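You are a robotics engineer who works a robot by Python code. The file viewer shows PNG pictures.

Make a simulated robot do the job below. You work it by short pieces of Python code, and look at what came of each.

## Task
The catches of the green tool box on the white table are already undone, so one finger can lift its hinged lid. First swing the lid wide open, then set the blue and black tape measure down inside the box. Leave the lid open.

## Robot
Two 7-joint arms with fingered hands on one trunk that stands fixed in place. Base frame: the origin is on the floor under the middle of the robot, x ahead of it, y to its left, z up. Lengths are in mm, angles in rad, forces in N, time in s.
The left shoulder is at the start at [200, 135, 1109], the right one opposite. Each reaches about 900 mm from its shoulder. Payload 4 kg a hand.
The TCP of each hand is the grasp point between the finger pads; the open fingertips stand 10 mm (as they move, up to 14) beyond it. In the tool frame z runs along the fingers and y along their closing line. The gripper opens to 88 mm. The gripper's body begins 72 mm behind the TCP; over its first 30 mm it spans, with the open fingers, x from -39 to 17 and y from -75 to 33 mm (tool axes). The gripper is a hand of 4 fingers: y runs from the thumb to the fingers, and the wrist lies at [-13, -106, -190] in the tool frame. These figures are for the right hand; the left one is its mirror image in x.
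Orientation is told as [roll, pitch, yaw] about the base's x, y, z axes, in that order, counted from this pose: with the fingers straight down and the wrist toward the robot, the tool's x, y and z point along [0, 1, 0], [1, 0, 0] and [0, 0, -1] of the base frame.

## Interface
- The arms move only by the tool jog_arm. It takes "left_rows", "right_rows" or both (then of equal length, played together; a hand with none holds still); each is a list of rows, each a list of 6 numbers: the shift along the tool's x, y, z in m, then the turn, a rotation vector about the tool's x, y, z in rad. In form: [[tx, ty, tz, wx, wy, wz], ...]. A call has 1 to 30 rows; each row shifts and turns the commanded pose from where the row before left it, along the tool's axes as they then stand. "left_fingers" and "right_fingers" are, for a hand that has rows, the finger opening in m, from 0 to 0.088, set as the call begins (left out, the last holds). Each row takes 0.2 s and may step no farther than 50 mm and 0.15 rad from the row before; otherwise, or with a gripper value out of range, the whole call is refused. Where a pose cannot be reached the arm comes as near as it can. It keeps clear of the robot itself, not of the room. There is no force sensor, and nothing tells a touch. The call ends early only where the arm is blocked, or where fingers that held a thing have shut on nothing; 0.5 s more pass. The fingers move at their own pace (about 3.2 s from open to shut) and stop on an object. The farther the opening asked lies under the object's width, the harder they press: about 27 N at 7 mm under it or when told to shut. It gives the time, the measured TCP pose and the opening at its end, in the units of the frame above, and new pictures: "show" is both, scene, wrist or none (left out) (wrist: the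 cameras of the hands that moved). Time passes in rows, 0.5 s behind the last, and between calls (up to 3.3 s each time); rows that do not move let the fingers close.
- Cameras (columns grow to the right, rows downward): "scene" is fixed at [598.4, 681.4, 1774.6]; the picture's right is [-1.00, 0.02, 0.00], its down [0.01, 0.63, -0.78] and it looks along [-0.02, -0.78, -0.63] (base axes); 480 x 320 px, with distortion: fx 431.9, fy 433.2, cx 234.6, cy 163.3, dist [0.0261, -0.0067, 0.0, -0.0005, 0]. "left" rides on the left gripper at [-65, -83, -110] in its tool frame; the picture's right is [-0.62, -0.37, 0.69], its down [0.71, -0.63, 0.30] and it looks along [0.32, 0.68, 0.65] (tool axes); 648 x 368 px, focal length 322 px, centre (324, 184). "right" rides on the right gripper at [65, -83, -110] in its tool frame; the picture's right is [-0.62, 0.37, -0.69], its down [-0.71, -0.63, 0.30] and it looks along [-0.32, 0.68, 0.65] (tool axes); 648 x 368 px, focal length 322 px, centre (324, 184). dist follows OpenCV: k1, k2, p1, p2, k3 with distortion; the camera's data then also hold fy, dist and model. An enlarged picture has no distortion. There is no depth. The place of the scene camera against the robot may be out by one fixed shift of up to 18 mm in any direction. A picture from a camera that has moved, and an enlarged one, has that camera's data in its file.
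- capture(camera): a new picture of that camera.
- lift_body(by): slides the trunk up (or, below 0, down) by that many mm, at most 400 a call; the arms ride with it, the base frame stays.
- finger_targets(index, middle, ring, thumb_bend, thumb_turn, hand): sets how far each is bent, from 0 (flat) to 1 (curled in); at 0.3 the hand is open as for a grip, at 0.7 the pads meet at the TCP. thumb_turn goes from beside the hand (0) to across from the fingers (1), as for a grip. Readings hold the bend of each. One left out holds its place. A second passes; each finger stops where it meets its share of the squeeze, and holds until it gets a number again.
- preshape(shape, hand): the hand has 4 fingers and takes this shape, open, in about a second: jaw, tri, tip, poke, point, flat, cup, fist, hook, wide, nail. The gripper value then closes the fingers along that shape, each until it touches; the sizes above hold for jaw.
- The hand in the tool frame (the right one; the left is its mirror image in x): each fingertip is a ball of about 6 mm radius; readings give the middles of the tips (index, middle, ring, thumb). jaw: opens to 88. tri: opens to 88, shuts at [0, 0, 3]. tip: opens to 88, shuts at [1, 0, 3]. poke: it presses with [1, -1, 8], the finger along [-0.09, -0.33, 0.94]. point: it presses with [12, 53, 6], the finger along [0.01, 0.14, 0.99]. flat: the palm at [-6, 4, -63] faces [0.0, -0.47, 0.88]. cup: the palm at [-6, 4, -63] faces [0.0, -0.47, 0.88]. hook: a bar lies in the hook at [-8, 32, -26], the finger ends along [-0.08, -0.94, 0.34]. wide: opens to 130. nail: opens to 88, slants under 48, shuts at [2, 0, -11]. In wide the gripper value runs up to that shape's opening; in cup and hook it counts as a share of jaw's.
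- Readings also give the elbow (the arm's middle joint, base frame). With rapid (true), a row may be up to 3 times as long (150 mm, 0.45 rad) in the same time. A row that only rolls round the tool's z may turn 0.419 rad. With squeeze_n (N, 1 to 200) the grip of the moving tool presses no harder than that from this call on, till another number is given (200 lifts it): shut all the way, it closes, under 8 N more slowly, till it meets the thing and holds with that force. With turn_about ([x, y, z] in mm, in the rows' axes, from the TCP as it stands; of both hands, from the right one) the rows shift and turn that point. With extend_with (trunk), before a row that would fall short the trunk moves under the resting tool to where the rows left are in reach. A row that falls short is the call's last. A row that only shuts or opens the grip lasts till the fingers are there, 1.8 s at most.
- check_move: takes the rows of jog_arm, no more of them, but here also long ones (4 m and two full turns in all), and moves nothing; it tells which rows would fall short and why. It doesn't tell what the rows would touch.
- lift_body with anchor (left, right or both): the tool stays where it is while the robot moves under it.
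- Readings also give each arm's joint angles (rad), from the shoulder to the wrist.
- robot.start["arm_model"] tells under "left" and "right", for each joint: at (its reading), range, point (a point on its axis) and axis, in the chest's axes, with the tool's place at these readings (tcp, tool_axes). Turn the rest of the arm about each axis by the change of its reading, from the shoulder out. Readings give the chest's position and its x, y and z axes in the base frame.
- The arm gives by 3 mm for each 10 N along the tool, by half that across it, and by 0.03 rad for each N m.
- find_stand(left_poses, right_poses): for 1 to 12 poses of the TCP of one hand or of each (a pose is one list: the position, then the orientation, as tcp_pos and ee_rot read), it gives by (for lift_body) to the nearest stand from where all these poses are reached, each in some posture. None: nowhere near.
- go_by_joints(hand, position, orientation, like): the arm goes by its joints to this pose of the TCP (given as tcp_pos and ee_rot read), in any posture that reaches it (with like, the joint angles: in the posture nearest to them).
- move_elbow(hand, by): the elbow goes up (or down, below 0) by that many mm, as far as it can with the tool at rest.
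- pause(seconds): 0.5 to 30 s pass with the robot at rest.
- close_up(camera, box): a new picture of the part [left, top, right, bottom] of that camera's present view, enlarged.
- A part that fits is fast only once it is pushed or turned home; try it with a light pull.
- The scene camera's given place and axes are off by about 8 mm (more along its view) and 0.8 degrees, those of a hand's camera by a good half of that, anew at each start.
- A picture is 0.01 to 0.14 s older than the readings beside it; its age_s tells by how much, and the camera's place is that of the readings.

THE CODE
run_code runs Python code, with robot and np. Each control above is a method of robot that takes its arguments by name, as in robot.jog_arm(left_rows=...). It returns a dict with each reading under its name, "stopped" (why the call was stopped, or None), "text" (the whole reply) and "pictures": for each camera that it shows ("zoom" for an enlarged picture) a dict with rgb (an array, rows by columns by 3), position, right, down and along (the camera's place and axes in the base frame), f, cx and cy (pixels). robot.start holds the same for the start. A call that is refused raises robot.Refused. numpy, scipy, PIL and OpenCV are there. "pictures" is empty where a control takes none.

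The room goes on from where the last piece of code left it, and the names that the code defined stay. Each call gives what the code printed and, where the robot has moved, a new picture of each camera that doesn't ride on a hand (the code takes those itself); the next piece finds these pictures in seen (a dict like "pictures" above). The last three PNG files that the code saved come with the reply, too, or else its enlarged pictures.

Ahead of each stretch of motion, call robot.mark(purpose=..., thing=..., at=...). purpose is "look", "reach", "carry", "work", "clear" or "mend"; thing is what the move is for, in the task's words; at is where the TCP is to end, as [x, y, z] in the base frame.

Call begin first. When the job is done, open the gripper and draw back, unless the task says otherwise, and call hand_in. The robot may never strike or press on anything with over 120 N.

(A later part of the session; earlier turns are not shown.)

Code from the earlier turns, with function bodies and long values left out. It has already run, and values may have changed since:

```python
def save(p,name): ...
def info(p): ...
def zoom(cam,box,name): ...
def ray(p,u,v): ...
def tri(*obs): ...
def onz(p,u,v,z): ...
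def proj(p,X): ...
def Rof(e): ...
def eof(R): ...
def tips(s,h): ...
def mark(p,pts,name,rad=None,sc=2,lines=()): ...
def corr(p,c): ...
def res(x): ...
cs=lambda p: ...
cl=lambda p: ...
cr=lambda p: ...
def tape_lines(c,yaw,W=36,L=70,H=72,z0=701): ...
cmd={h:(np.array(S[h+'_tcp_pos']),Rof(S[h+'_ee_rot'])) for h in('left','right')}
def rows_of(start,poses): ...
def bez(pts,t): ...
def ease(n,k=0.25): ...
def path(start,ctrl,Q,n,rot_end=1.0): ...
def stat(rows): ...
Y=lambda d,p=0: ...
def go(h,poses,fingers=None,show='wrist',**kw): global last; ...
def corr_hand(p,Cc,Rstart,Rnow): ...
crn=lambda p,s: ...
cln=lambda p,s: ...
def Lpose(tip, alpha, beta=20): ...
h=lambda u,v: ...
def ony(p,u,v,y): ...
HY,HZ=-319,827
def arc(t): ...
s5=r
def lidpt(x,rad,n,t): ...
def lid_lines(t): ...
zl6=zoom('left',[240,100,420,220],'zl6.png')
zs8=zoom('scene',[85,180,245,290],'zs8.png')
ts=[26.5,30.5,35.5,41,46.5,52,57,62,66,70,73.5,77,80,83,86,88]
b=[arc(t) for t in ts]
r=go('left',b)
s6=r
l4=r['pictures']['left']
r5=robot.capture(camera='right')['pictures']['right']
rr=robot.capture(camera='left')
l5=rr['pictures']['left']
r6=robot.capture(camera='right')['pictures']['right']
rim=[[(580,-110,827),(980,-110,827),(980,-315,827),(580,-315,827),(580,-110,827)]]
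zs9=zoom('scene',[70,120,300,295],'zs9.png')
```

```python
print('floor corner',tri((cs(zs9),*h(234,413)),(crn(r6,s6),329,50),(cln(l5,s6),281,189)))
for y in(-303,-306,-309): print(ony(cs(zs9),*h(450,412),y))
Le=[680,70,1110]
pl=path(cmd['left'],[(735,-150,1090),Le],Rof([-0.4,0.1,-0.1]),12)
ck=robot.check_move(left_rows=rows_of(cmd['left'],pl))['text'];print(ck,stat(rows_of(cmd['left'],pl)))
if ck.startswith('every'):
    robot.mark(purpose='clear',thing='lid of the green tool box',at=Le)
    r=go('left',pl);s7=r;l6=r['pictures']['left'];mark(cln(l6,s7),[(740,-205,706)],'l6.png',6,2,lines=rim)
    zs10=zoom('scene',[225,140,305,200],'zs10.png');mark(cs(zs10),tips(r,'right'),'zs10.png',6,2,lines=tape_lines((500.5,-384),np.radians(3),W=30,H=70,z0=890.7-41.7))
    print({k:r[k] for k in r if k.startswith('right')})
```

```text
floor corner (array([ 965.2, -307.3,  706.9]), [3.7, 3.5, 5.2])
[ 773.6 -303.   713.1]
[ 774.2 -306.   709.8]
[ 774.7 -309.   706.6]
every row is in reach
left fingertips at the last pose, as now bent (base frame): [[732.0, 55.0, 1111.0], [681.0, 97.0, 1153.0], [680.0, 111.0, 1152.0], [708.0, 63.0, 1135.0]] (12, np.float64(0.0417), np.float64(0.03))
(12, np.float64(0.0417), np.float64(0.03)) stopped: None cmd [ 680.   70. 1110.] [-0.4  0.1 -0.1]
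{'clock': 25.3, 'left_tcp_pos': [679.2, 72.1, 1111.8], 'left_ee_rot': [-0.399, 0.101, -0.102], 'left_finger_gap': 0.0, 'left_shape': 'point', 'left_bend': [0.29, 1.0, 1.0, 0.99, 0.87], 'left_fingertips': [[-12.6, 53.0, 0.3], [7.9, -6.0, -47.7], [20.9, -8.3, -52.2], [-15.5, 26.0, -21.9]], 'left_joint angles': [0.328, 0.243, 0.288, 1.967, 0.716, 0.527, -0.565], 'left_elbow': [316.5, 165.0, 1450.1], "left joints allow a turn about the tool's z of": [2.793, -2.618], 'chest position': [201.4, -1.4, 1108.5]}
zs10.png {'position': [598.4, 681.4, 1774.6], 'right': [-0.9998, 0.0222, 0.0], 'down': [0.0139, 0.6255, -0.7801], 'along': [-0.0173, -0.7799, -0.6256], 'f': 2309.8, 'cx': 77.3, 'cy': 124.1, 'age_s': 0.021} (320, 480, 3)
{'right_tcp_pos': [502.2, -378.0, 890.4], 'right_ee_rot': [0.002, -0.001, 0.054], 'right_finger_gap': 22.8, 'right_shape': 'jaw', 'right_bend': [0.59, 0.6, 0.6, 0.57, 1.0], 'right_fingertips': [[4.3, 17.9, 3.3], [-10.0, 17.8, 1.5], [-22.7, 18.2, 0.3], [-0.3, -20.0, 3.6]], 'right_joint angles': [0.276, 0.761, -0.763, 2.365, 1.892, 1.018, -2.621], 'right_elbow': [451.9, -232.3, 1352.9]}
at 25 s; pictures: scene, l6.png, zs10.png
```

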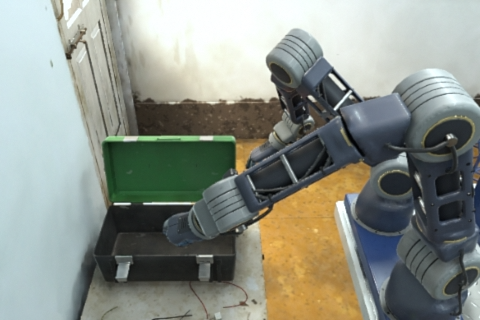

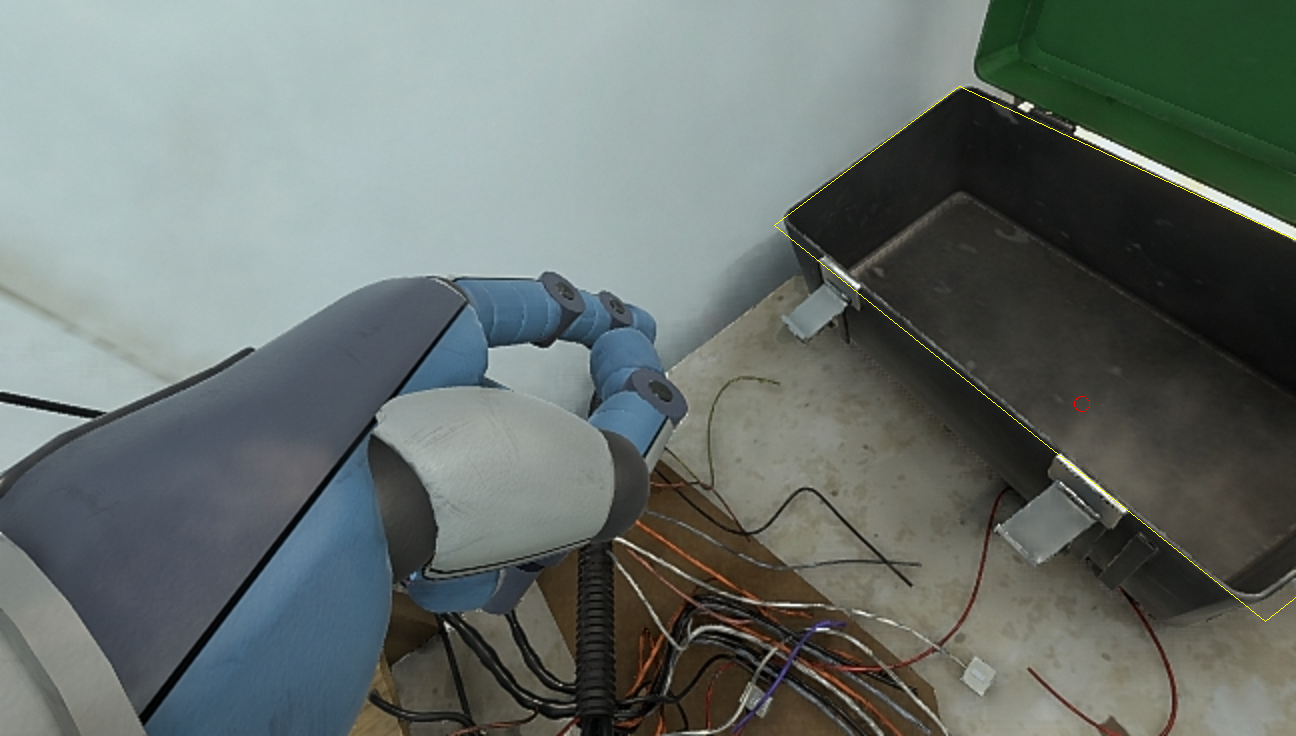

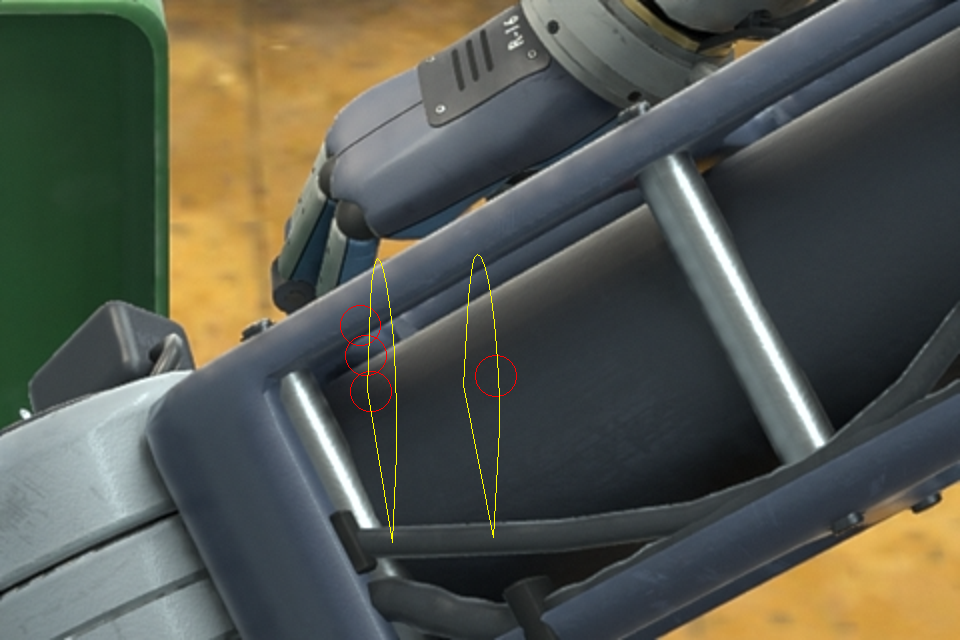

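```python
def spline(start,wps,n,k=0.2):
    Pp=np.array([start[0]]+[w[0] for w in wps],float);E=np.array([eof(start[1])]+[eof(w[1]) for w in wps])
    s=np.r_[0,np.cumsum(np.linalg.norm(np.diff(Pp,axis=0),axis=1))];s/=s[-1]
    from scipy.interpolate import PchipInterpolator as PC
    f=PC(s,Pp);g=PC(s,E)
    return [(f(e),Rof(g(e))) for e in ease(n,k)]
pc=spline(cmd['right'],[((516,-295,894),Y(23)),((562,-235,896),Y(22)),((640,-215,894),Y(10)),((715,-213,868),Y(2)),((745,-213,815),Y(0)),((748,-213,765),Y(0))],18)
ck=robot.check_move(right_rows=rows_of(cmd['right'],pc+[((748,-213,745),Y(0))]))['text'];print(ck,stat(rows_of(cmd['right'],pc)))
if ck.startswith('every'):
    robot.mark(purpose='carry',thing='blue and black tape measure',at=[748,-213,746])
    r=go('right',pc);s8=r;r7=r['pictures']['right'];save(r7,'r7.png')
    zl7=zoom('left',[440,100,648,280],'zl7.png')
```

```text
every row is in reach
right fingertips at the last pose, as now bent (base frame): [[767.0, -208.0, 743.0], [767.0, -222.0, 745.0], [767.0, -235.0, 747.0], [728.0, -212.0, 744.0]] (18, np.float64(0.0322), np.float64(0.113))
(18, np.float64(0.0322), np.float64(0.113)) stopped: None cmd [ 748. -213.  765.] [0. 0. 0.]
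{'clock': 29.2, 'right_tcp_pos': [749.1, -211.3, 766.7], 'right_ee_rot': [0.0, 0.001, 0.005], 'right_finger_gap': 22.8, 'right_shape': 'jaw', 'right_bend': [0.59, 0.6, 0.6, 0.57, 1.0], 'right_fingertips': [[4.3, 17.9, 3.3], [-10.0, 18.0, 2.6], [-23.3, 17.0, 1.9], [-0.3, -20.0, 3.6]], 'right_joint angles': [-0.188, 1.14, -0.499, 1.829, 2.433, 0.602, -2.271], 'right_elbow': [537.7, -89.2, 1229.1], "right joints allow a turn about the tool's z of": [6.109, -2.618], 'chest position': [202.5, 0.3, 1108.3]}
zl7.png {'position': [608.7, 62.4, 1245.8], 'right': [-0.4894, -0.795, -0.3586], 'down': [-0.6242, 0.6065, -0.4926], 'along': [0.6091, -0.0173, -0.793], 'f': 659.1, 'cx': -14.4, 'cy': 171.7, 'age_s': 0.018} (368, 648, 3)
at 29 s; pictures: scene, r7.png, zl7.png
```

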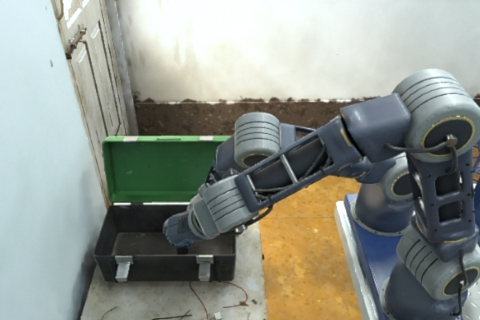

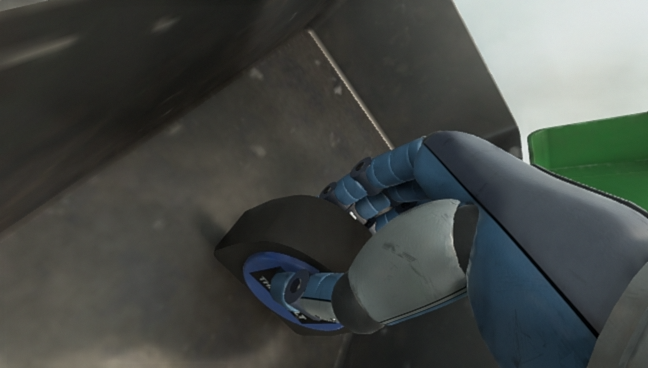

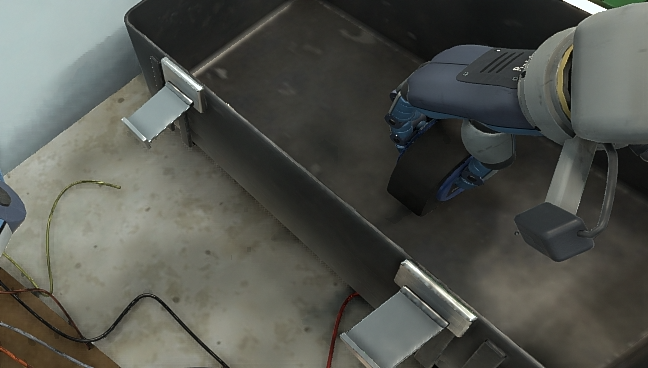

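```python
print(tri((crn(r7,s8),256,74),(cln(zl7,s8),221,73)),tri((crn(r7,s8),338,89),(cln(zl7,s8),274,46)))
r=go('right',[(np.array([748,-213,z]),Y(0)) for z in(758,752,748,745)]);s9=r;r8=r['pictures']['right'];save(r8,'r8.png')
zl8=zoom('left',[540,140,640,230],'zl8.png')
```

```text
(array([ 912.3, -154. ,  711. ]), [39.7, 39.7]) (array([ 903.3, -198. ,  748.2]), [20.3, 20.3])
(4, np.float64(0.007), np.float64(0.0)) stopped: None cmd [ 748 -213  745] [0. 0. 0.]
{'clock': 30.3, 'right_tcp_pos': [747.5, -210.9, 748.1], 'right_ee_rot': [0.0, -0.001, 0.003], 'right_finger_gap': 22.9, 'right_shape': 'jaw', 'right_bend': [0.59, 0.6, 0.6, 0.57, 1.0], 'right_fingertips': [[4.3, 17.9, 3.3], [-10.1, 18.1, 2.0], [-23.3, 17.0, 1.9], [-0.3, -20.0, 3.6]], 'right_joint angles': [-0.183, 1.183, -0.49, 1.805, 2.471, 0.613, -2.297], 'right_elbow': [542.5, -88.4, 1215.3], "right joints allow a turn about the tool's z of": [6.109, -2.618], 'chest position': [202.3, 0.4, 1108.0]}
zl8.png {'position': [608.6, 62.5, 1246.1], 'right': [-0.4893, -0.7949, -0.3587], 'down': [-0.6239, 0.6065, -0.4928], 'along': [0.6094, -0.0174, -0.7927], 'f': 1318.3, 'cx': -676.8, 'cy': 179.9, 'age_s': 0.031} (368, 648, 3)
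at 30 s; pictures: scene, r8.png, zl8.png
```

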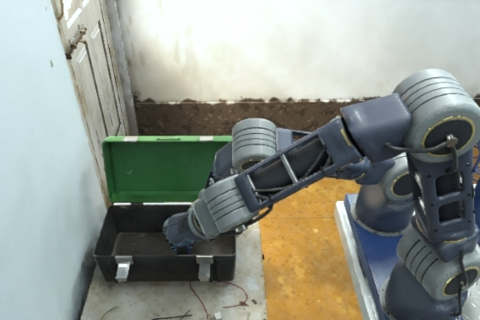

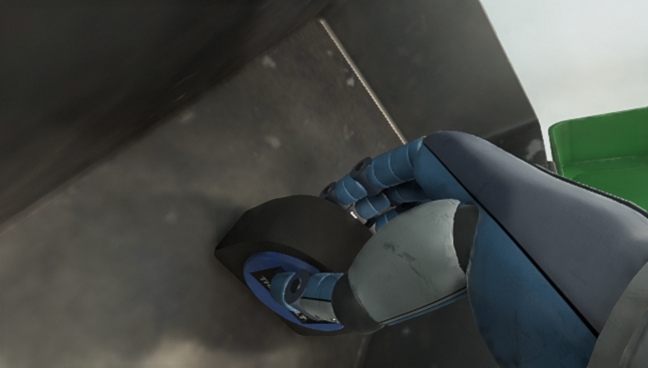

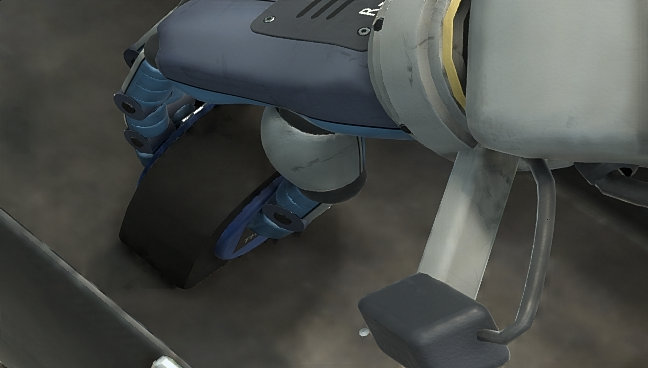

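```python
import cv2
from scipy.ndimage import gaussian_filter as gf
def rect(p,z,xs,ys):
    X,Yy=np.meshgrid(xs,ys);D=np.stack([X,Yy,np.full_like(X,z)],-1)-np.array(p['position']);w=D@np.array(p['along'])
    u=p['cx']+p['f']*(D@np.array(p['right']))/w;v=p['cy']+p['f']*(D@np.array(p['down']))/w
    g=cv2.remap(p['rgb'].mean(2).astype('f4'),u.astype('f4'),v.astype('f4'),cv2.INTER_LINEAR);return gf(g,1.5)-gf(g,8)
xs=np.arange(800,950.);ys=np.arange(-235,-185.)
for z in range(698,716,2):
    A=rect(crn(r8,s9),z,xs,ys);B=rect(cln(l6,s7),z,xs,ys)
    x2=np.arange(720,860.);y2=np.arange(-165,-125.)
    A2=rect(crn(r8,s9),z,x2,y2);B2=rect(crn(r7,s8),z,x2,y2)
    print(z,np.corrcoef(A[25:].ravel(),B[25:].ravel())[0,1].round(3),np.corrcoef(A2.ravel(),B2.ravel())[0,1].round(3))
print('tape corner',tri((crn(r8,s9),214,255),(cln(zl8,s9),187,289)))
```

```text
698 0.521 0.832
700 0.529 0.838
702 0.478 0.844
704 0.5 0.851
706 0.426 0.858
708 0.174 0.859
710 -0.046 0.873
712 -0.058 0.887
714 0.195 0.857
tape corner (array([ 734.9, -189.8,  700.4]), [0.4, 0.4])
at 30 s; pictures: none, as the robot has not moved
```

```python
Re=[650,-215,990]
up=path(cmd['right'],[(748,-213,830),(748,-213,910),Re],Y(0),11)
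ck=robot.check_move(right_rows=rows_of(cmd['right'],up))['text'];print(ck)
robot.mark(purpose='clear',thing='blue and black tape measure',at=Re)
r=go('right',[cmd['right']],fingers=0.07);save(r['pictures']['right'],'r9.png')
if ck.startswith('every') and r['right_finger_gap']>55:
    r=go('right',up);s10=r;r10=r['pictures']['right'];save(r10,'r10.png')
    l9=robot.capture(camera='left')['pictures']['left'];mark(cln(l9,s10),[],'l9.png',6,2,lines=rim)
```

```text
every row is in reach
right fingertips at the last pose, as now bent (base frame): [[668.0, -210.0, 988.0], [668.0, -224.0, 990.0], [668.0, -237.0, 991.0], [629.0, -214.0, 989.0]]
(1, np.float64(0.0), np.float64(0.0)) stopped: None cmd [ 748. -213.  745.] [0. 0. 0.]
{'clock': 31.6, 'right_tcp_pos': [748.8, -210.9, 745.8], 'right_ee_rot': [-0.002, 0.001, 0.005], 'right_finger_gap': 69.4, 'right_shape': 'jaw', 'right_bend': [0.38, 0.39, 0.38, 0.39, 0.99], 'right_fingertips': [[5.2, 39.8, 2.5], [-9.0, 41.9, 3.3], [-22.8, 40.9, -0.1], [-0.3, -42.4, 2.5]], 'right_joint angles': [-0.183, 1.187, -0.489, 1.801, 2.473, 0.611, -2.297], 'right_elbow': [542.8, -87.2, 1213.1], "right joints allow a turn about the tool's z of": [6.109, -2.618], 'chest position': [202.4, 0.3, 1107.8]}
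(11, np.float64(0.0333), np.float64(0.0)) stopped: None cmd [ 650. -215.  990.] [0. 0. 0.]
{'clock': 34.3, 'right_tcp_pos': [648.5, -215.1, 992.5], 'right_ee_rot': [-0.002, 0.001, 0.003], 'right_finger_gap': 69.4, 'right_shape': 'jaw', 'right_bend': [0.38, 0.39, 0.38, 0.39, 0.99], 'right_fingertips': [[5.2, 39.8, 2.5], [-9.0, 41.9, 3.3], [-22.8, 40.9, -0.1], [-0.3, -42.4, 2.5]], 'right_joint angles': [-0.14, 0.377, -0.466, 2.253, 1.874, 0.328, -2.032], 'right_elbow': [363.6, -129.1, 1432.0], "right joints allow a turn about the tool's z of": [6.109, -3.665], 'chest position': [202.1, 0.2, 1109.0]}
at 34 s; pictures: scene, r9.png, r10.png, l9.png
```

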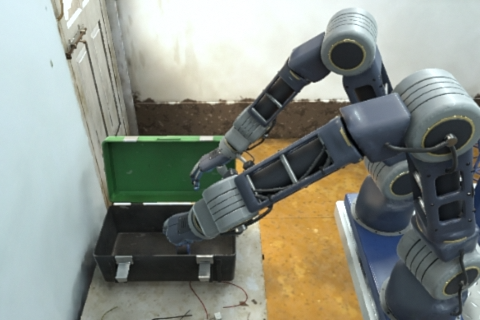

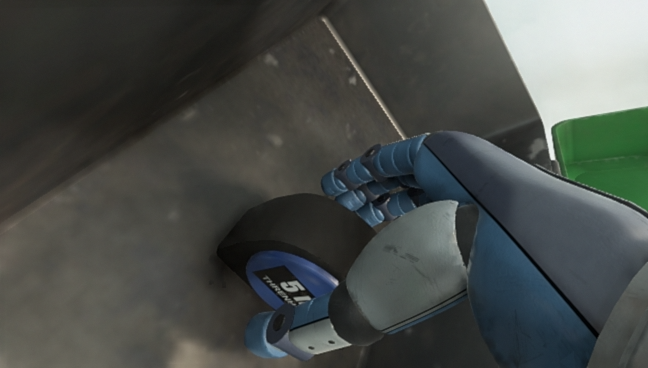

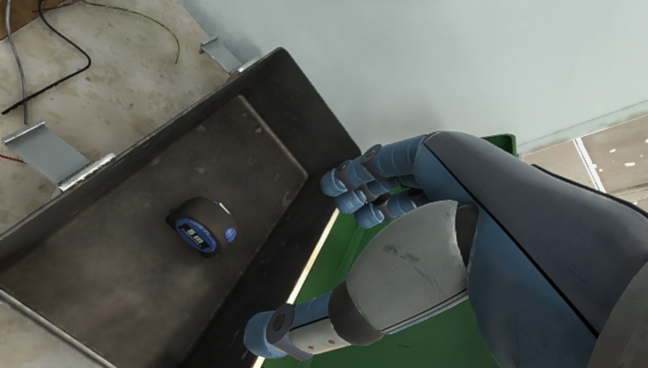

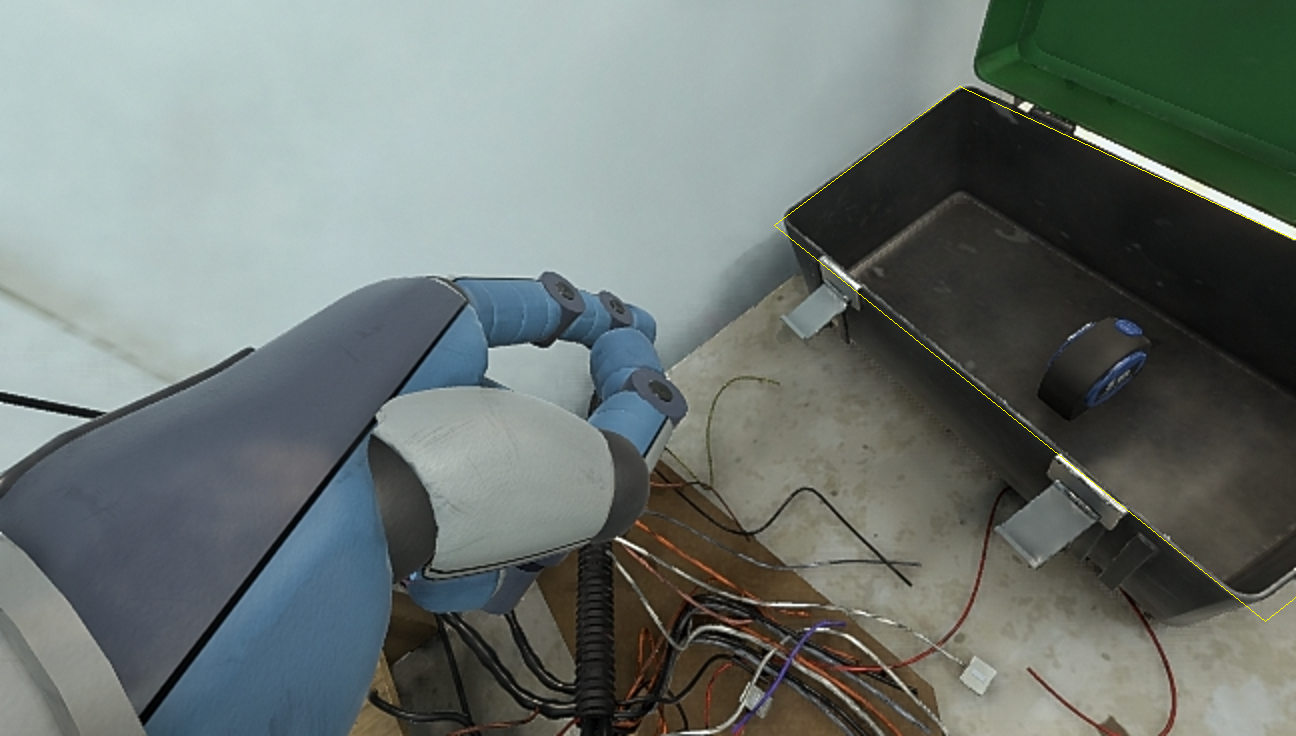

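```python
robot.mark(purpose='clear',thing='lid of the green tool box',at=Le)
r=robot.preshape(shape='jaw',hand='left');print(r['left_finger_gap'],r['right_finger_gap'],r['stopped'])
zs11=zoom('scene',[70,120,300,295],'zs11.png');mark(cs(zs11),[],'zs11.png',6,2,lines=lid_lines(106)+rim)
save(robot.capture(camera='right')['pictures']['right'],'r11.png')
```

```text
78.7 69.4 None
zs11.png {'position': [598.4, 681.4, 1774.6], 'right': [-0.9998, 0.0222, 0.0], 'down': [0.0139, 0.6255, -0.7801], 'along': [-0.0173, -0.7799, -0.6256], 'f': 793.8, 'cx': 330.4, 'cy': 79.3, 'age_s': 0.046} (320, 480, 3)
at 36 s; pictures: scene, zs11.png, r11.png
```

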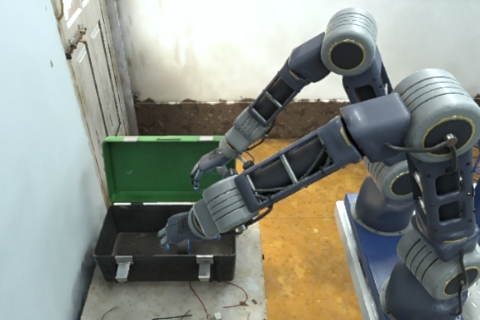

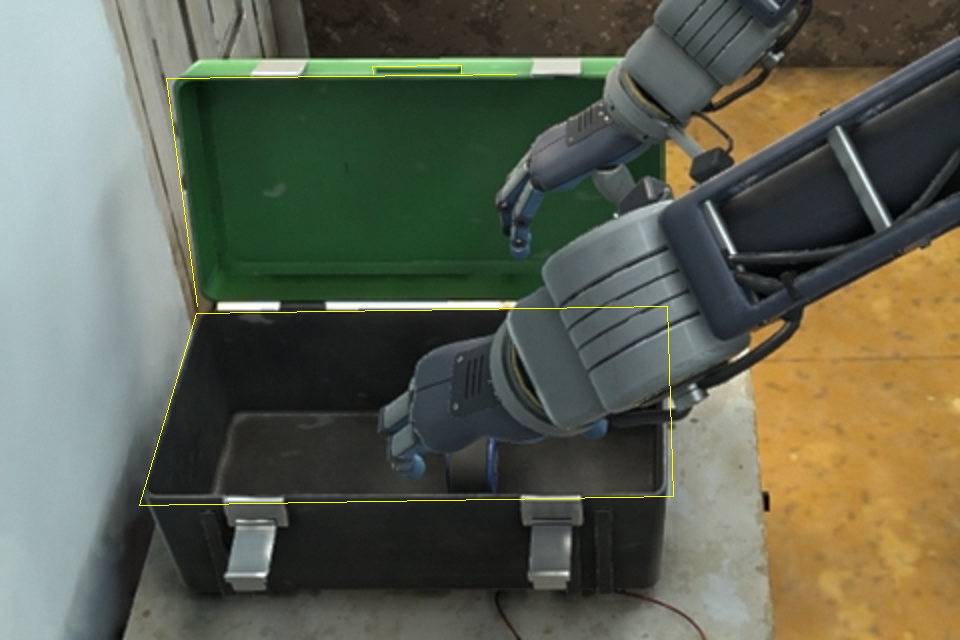

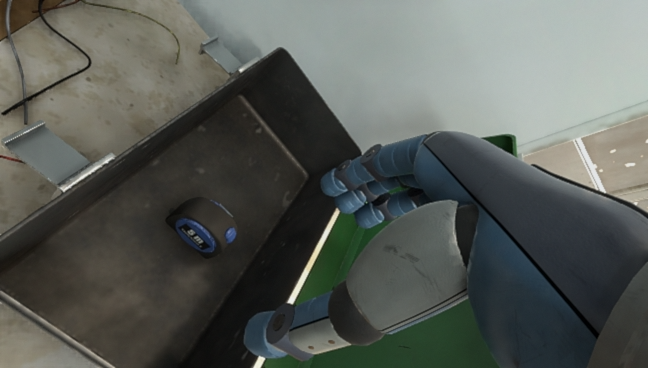

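Request:
hand_in()

```text
Handed in.
```

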